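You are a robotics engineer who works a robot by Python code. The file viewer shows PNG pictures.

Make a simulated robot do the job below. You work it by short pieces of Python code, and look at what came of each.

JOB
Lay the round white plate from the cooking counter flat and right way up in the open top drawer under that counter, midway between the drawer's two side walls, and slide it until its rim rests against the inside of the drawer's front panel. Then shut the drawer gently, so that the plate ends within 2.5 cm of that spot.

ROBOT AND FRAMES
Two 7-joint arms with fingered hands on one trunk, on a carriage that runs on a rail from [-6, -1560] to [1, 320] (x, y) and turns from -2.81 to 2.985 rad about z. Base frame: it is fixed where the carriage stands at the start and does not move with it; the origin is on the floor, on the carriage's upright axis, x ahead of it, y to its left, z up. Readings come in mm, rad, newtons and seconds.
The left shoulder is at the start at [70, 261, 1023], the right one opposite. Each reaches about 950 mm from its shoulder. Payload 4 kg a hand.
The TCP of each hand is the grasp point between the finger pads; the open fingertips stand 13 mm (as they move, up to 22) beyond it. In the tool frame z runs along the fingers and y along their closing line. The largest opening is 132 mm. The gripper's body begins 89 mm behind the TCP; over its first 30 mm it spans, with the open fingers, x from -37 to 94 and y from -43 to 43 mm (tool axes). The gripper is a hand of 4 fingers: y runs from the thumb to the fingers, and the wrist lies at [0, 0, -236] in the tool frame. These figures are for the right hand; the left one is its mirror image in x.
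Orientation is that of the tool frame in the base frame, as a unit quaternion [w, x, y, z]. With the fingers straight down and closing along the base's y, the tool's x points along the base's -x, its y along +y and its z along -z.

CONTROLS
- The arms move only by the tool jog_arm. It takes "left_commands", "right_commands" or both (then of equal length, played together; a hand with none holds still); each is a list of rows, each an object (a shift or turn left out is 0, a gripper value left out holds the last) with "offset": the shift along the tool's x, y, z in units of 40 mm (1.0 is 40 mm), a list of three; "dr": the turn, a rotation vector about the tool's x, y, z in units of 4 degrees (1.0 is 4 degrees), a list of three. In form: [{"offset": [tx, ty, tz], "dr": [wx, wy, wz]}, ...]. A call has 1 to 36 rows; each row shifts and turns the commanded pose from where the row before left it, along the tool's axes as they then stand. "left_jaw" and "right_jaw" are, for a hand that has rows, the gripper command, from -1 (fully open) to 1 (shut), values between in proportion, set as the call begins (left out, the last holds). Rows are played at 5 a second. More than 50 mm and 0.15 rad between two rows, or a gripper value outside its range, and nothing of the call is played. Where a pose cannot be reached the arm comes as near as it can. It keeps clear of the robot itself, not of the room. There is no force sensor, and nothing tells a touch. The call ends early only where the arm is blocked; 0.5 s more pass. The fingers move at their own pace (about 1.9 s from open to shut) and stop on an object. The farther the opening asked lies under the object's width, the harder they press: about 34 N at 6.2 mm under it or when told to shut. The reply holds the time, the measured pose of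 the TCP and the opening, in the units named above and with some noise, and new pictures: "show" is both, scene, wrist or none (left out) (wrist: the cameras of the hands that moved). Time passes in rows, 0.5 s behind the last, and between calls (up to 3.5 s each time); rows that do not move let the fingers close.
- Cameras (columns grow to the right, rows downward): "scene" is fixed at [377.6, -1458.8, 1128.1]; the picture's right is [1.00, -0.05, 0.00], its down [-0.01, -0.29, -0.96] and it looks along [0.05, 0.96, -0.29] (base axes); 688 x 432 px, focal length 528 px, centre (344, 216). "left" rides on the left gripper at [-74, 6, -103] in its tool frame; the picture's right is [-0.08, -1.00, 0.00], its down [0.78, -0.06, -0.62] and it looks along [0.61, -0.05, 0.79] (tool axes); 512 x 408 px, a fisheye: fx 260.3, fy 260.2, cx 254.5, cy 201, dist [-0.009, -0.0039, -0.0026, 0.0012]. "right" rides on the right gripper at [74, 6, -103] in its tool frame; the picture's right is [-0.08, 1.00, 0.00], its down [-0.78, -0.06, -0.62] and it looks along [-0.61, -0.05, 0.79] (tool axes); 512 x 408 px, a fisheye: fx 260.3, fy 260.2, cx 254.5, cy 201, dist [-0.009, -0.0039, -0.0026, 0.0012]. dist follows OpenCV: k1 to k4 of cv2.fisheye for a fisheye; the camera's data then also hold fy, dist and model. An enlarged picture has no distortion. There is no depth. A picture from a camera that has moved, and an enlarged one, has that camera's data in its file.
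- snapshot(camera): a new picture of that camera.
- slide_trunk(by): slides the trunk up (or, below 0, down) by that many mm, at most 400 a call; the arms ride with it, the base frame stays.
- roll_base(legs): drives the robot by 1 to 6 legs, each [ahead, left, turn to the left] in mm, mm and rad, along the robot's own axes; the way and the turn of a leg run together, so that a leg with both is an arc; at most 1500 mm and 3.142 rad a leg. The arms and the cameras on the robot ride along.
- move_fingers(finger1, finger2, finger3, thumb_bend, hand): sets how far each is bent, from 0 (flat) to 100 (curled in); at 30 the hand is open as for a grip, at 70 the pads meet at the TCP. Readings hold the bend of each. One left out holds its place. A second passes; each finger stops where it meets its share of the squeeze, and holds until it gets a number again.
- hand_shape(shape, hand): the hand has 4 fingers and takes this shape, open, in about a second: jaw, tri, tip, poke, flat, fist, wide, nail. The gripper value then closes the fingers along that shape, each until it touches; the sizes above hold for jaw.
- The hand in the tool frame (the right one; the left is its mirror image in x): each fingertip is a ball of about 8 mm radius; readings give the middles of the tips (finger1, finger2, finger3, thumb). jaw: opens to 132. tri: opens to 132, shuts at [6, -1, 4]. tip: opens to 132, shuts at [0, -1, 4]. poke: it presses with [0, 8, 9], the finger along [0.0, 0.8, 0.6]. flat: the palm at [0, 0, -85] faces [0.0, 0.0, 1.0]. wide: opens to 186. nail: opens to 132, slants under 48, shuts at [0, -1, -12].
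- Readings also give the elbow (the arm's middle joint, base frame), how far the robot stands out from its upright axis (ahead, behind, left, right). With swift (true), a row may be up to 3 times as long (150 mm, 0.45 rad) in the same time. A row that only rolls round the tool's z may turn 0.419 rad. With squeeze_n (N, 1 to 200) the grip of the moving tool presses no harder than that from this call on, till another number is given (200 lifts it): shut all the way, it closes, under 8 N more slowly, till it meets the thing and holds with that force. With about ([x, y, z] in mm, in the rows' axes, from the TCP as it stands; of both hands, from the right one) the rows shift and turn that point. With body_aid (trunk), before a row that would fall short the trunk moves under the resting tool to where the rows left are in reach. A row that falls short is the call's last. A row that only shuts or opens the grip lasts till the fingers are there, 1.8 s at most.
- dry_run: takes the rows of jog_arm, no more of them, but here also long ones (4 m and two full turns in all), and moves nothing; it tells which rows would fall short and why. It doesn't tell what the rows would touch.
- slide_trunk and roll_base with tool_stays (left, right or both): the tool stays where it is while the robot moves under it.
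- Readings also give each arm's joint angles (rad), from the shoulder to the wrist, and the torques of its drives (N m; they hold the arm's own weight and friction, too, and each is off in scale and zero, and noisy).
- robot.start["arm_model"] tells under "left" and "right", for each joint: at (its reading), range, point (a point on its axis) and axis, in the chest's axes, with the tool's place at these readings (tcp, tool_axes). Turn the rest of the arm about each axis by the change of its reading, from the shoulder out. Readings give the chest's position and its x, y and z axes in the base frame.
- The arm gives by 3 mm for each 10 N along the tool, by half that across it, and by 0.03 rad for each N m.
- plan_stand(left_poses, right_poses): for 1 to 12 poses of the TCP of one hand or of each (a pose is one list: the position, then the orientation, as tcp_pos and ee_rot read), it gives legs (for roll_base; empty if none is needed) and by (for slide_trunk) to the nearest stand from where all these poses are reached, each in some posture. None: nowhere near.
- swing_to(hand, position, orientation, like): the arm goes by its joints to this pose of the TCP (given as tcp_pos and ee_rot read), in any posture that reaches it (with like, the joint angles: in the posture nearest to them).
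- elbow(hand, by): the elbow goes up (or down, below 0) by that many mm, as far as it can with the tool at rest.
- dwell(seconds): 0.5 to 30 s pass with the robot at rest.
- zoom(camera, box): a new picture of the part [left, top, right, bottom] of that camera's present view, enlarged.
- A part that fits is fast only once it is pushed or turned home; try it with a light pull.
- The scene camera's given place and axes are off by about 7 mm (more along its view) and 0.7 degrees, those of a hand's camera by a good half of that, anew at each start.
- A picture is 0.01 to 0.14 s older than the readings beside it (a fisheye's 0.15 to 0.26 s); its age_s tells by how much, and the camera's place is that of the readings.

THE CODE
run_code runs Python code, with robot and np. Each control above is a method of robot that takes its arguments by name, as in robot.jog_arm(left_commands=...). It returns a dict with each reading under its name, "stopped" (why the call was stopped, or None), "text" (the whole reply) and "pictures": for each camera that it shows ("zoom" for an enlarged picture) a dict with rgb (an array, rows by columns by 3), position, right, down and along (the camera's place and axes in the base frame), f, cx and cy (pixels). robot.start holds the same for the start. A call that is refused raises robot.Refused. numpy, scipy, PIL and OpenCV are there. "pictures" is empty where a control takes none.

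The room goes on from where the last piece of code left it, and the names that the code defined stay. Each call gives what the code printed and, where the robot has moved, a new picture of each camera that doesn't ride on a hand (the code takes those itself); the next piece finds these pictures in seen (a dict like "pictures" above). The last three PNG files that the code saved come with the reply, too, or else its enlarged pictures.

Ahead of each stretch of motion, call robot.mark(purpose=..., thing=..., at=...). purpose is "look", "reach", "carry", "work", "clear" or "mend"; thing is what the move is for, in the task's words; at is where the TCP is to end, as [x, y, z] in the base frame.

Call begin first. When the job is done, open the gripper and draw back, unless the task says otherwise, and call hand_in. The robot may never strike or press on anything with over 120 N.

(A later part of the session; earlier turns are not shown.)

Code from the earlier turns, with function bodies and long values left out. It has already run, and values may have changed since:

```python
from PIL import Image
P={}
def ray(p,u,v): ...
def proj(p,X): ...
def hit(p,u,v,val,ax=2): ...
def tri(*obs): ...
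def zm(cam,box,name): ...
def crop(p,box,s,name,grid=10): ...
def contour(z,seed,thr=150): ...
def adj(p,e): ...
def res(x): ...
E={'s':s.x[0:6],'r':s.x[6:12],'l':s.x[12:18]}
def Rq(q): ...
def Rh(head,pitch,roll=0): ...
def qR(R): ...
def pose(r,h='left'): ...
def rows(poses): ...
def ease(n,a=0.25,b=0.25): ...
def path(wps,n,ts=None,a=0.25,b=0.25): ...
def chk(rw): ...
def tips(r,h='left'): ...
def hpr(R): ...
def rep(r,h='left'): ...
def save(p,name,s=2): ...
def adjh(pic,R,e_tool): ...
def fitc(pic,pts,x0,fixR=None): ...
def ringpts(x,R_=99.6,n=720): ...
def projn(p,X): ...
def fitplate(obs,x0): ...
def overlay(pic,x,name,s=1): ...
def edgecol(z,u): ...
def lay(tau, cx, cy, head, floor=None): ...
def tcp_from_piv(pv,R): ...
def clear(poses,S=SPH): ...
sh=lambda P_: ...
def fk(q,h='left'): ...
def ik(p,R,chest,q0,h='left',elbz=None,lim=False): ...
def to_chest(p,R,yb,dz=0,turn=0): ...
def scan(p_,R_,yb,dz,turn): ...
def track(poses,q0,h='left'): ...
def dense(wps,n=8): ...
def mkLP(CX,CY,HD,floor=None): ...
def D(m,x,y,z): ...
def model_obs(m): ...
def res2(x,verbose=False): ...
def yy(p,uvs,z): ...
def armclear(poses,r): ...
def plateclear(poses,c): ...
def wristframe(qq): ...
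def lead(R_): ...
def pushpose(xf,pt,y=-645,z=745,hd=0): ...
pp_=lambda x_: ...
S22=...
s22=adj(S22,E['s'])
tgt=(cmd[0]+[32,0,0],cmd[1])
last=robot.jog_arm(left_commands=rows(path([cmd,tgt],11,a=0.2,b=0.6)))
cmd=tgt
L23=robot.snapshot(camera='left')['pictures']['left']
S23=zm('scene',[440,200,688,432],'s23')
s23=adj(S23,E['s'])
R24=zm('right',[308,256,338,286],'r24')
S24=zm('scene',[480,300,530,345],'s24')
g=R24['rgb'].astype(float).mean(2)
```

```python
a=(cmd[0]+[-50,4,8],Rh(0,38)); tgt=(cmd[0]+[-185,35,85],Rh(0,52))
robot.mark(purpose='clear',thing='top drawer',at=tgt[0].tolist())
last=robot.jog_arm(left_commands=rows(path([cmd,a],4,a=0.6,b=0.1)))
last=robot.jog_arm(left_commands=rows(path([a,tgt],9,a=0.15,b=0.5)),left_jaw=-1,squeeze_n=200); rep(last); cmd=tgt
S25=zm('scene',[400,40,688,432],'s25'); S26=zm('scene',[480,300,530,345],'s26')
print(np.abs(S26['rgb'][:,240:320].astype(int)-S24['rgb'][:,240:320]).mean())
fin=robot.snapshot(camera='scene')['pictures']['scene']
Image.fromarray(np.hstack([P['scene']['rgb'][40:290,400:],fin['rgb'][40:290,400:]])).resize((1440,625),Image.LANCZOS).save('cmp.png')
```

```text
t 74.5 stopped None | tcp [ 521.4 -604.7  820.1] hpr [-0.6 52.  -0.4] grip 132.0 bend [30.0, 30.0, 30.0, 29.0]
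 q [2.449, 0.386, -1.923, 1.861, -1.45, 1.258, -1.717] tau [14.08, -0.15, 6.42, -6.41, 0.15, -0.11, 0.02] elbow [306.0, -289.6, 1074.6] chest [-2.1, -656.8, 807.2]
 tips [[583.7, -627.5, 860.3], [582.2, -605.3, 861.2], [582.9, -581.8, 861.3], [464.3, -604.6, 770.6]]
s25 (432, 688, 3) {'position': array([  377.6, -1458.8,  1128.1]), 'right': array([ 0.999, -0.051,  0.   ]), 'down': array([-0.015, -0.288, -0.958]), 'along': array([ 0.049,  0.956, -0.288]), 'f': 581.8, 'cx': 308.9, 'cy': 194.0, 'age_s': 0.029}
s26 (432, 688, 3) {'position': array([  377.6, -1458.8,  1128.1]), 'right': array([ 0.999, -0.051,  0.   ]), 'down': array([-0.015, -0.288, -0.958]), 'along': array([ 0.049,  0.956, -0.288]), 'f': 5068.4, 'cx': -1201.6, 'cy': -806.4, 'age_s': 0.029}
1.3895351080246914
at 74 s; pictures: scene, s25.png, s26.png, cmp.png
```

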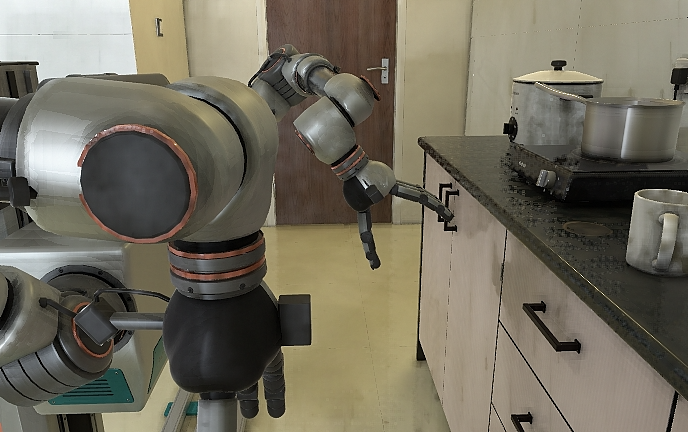

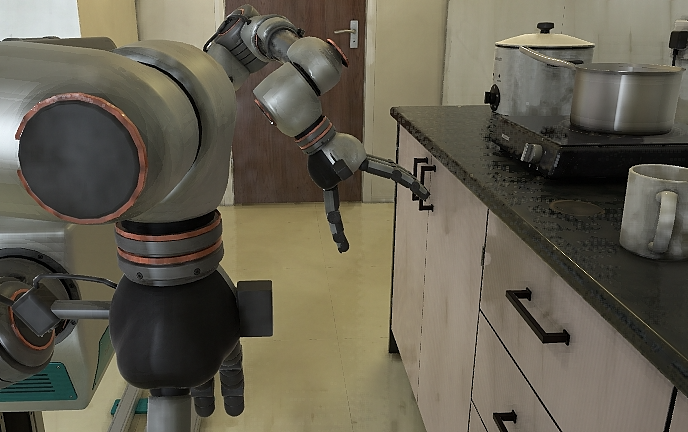

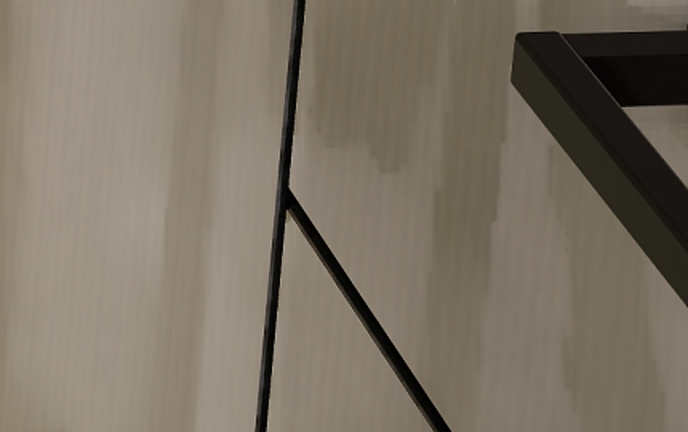

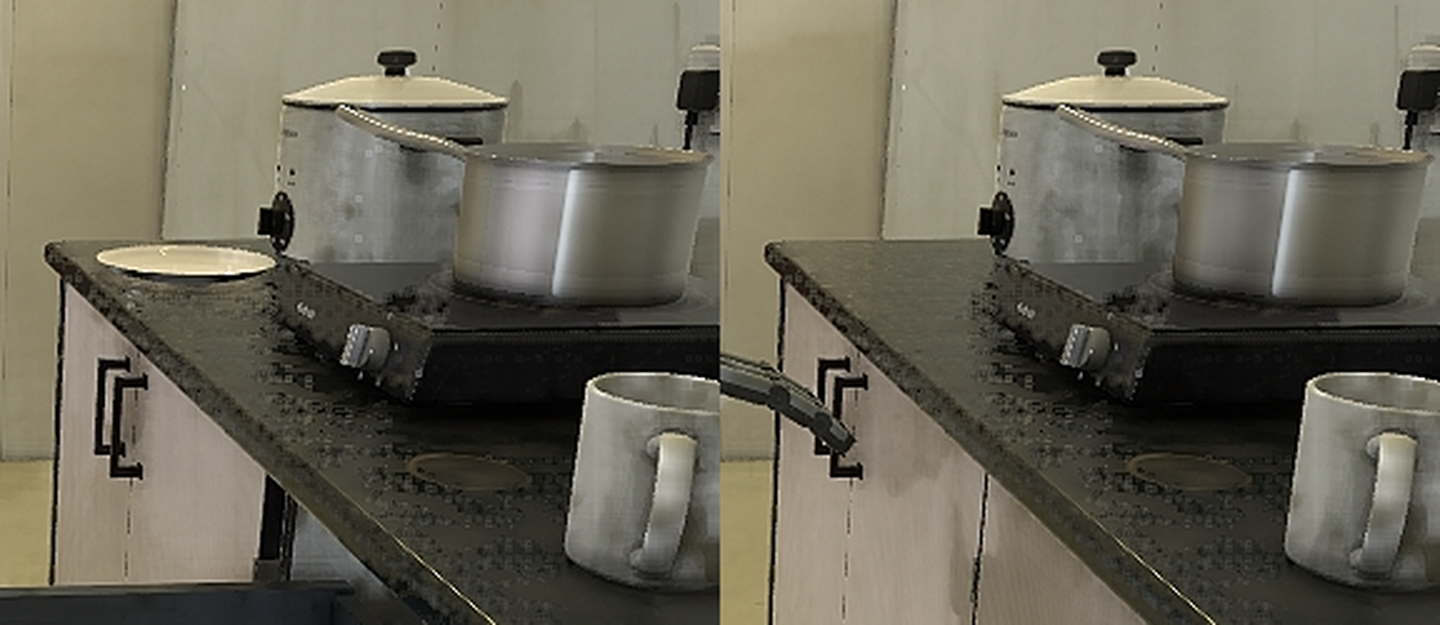

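Request:
hand_in()

```text
Handed in.
```

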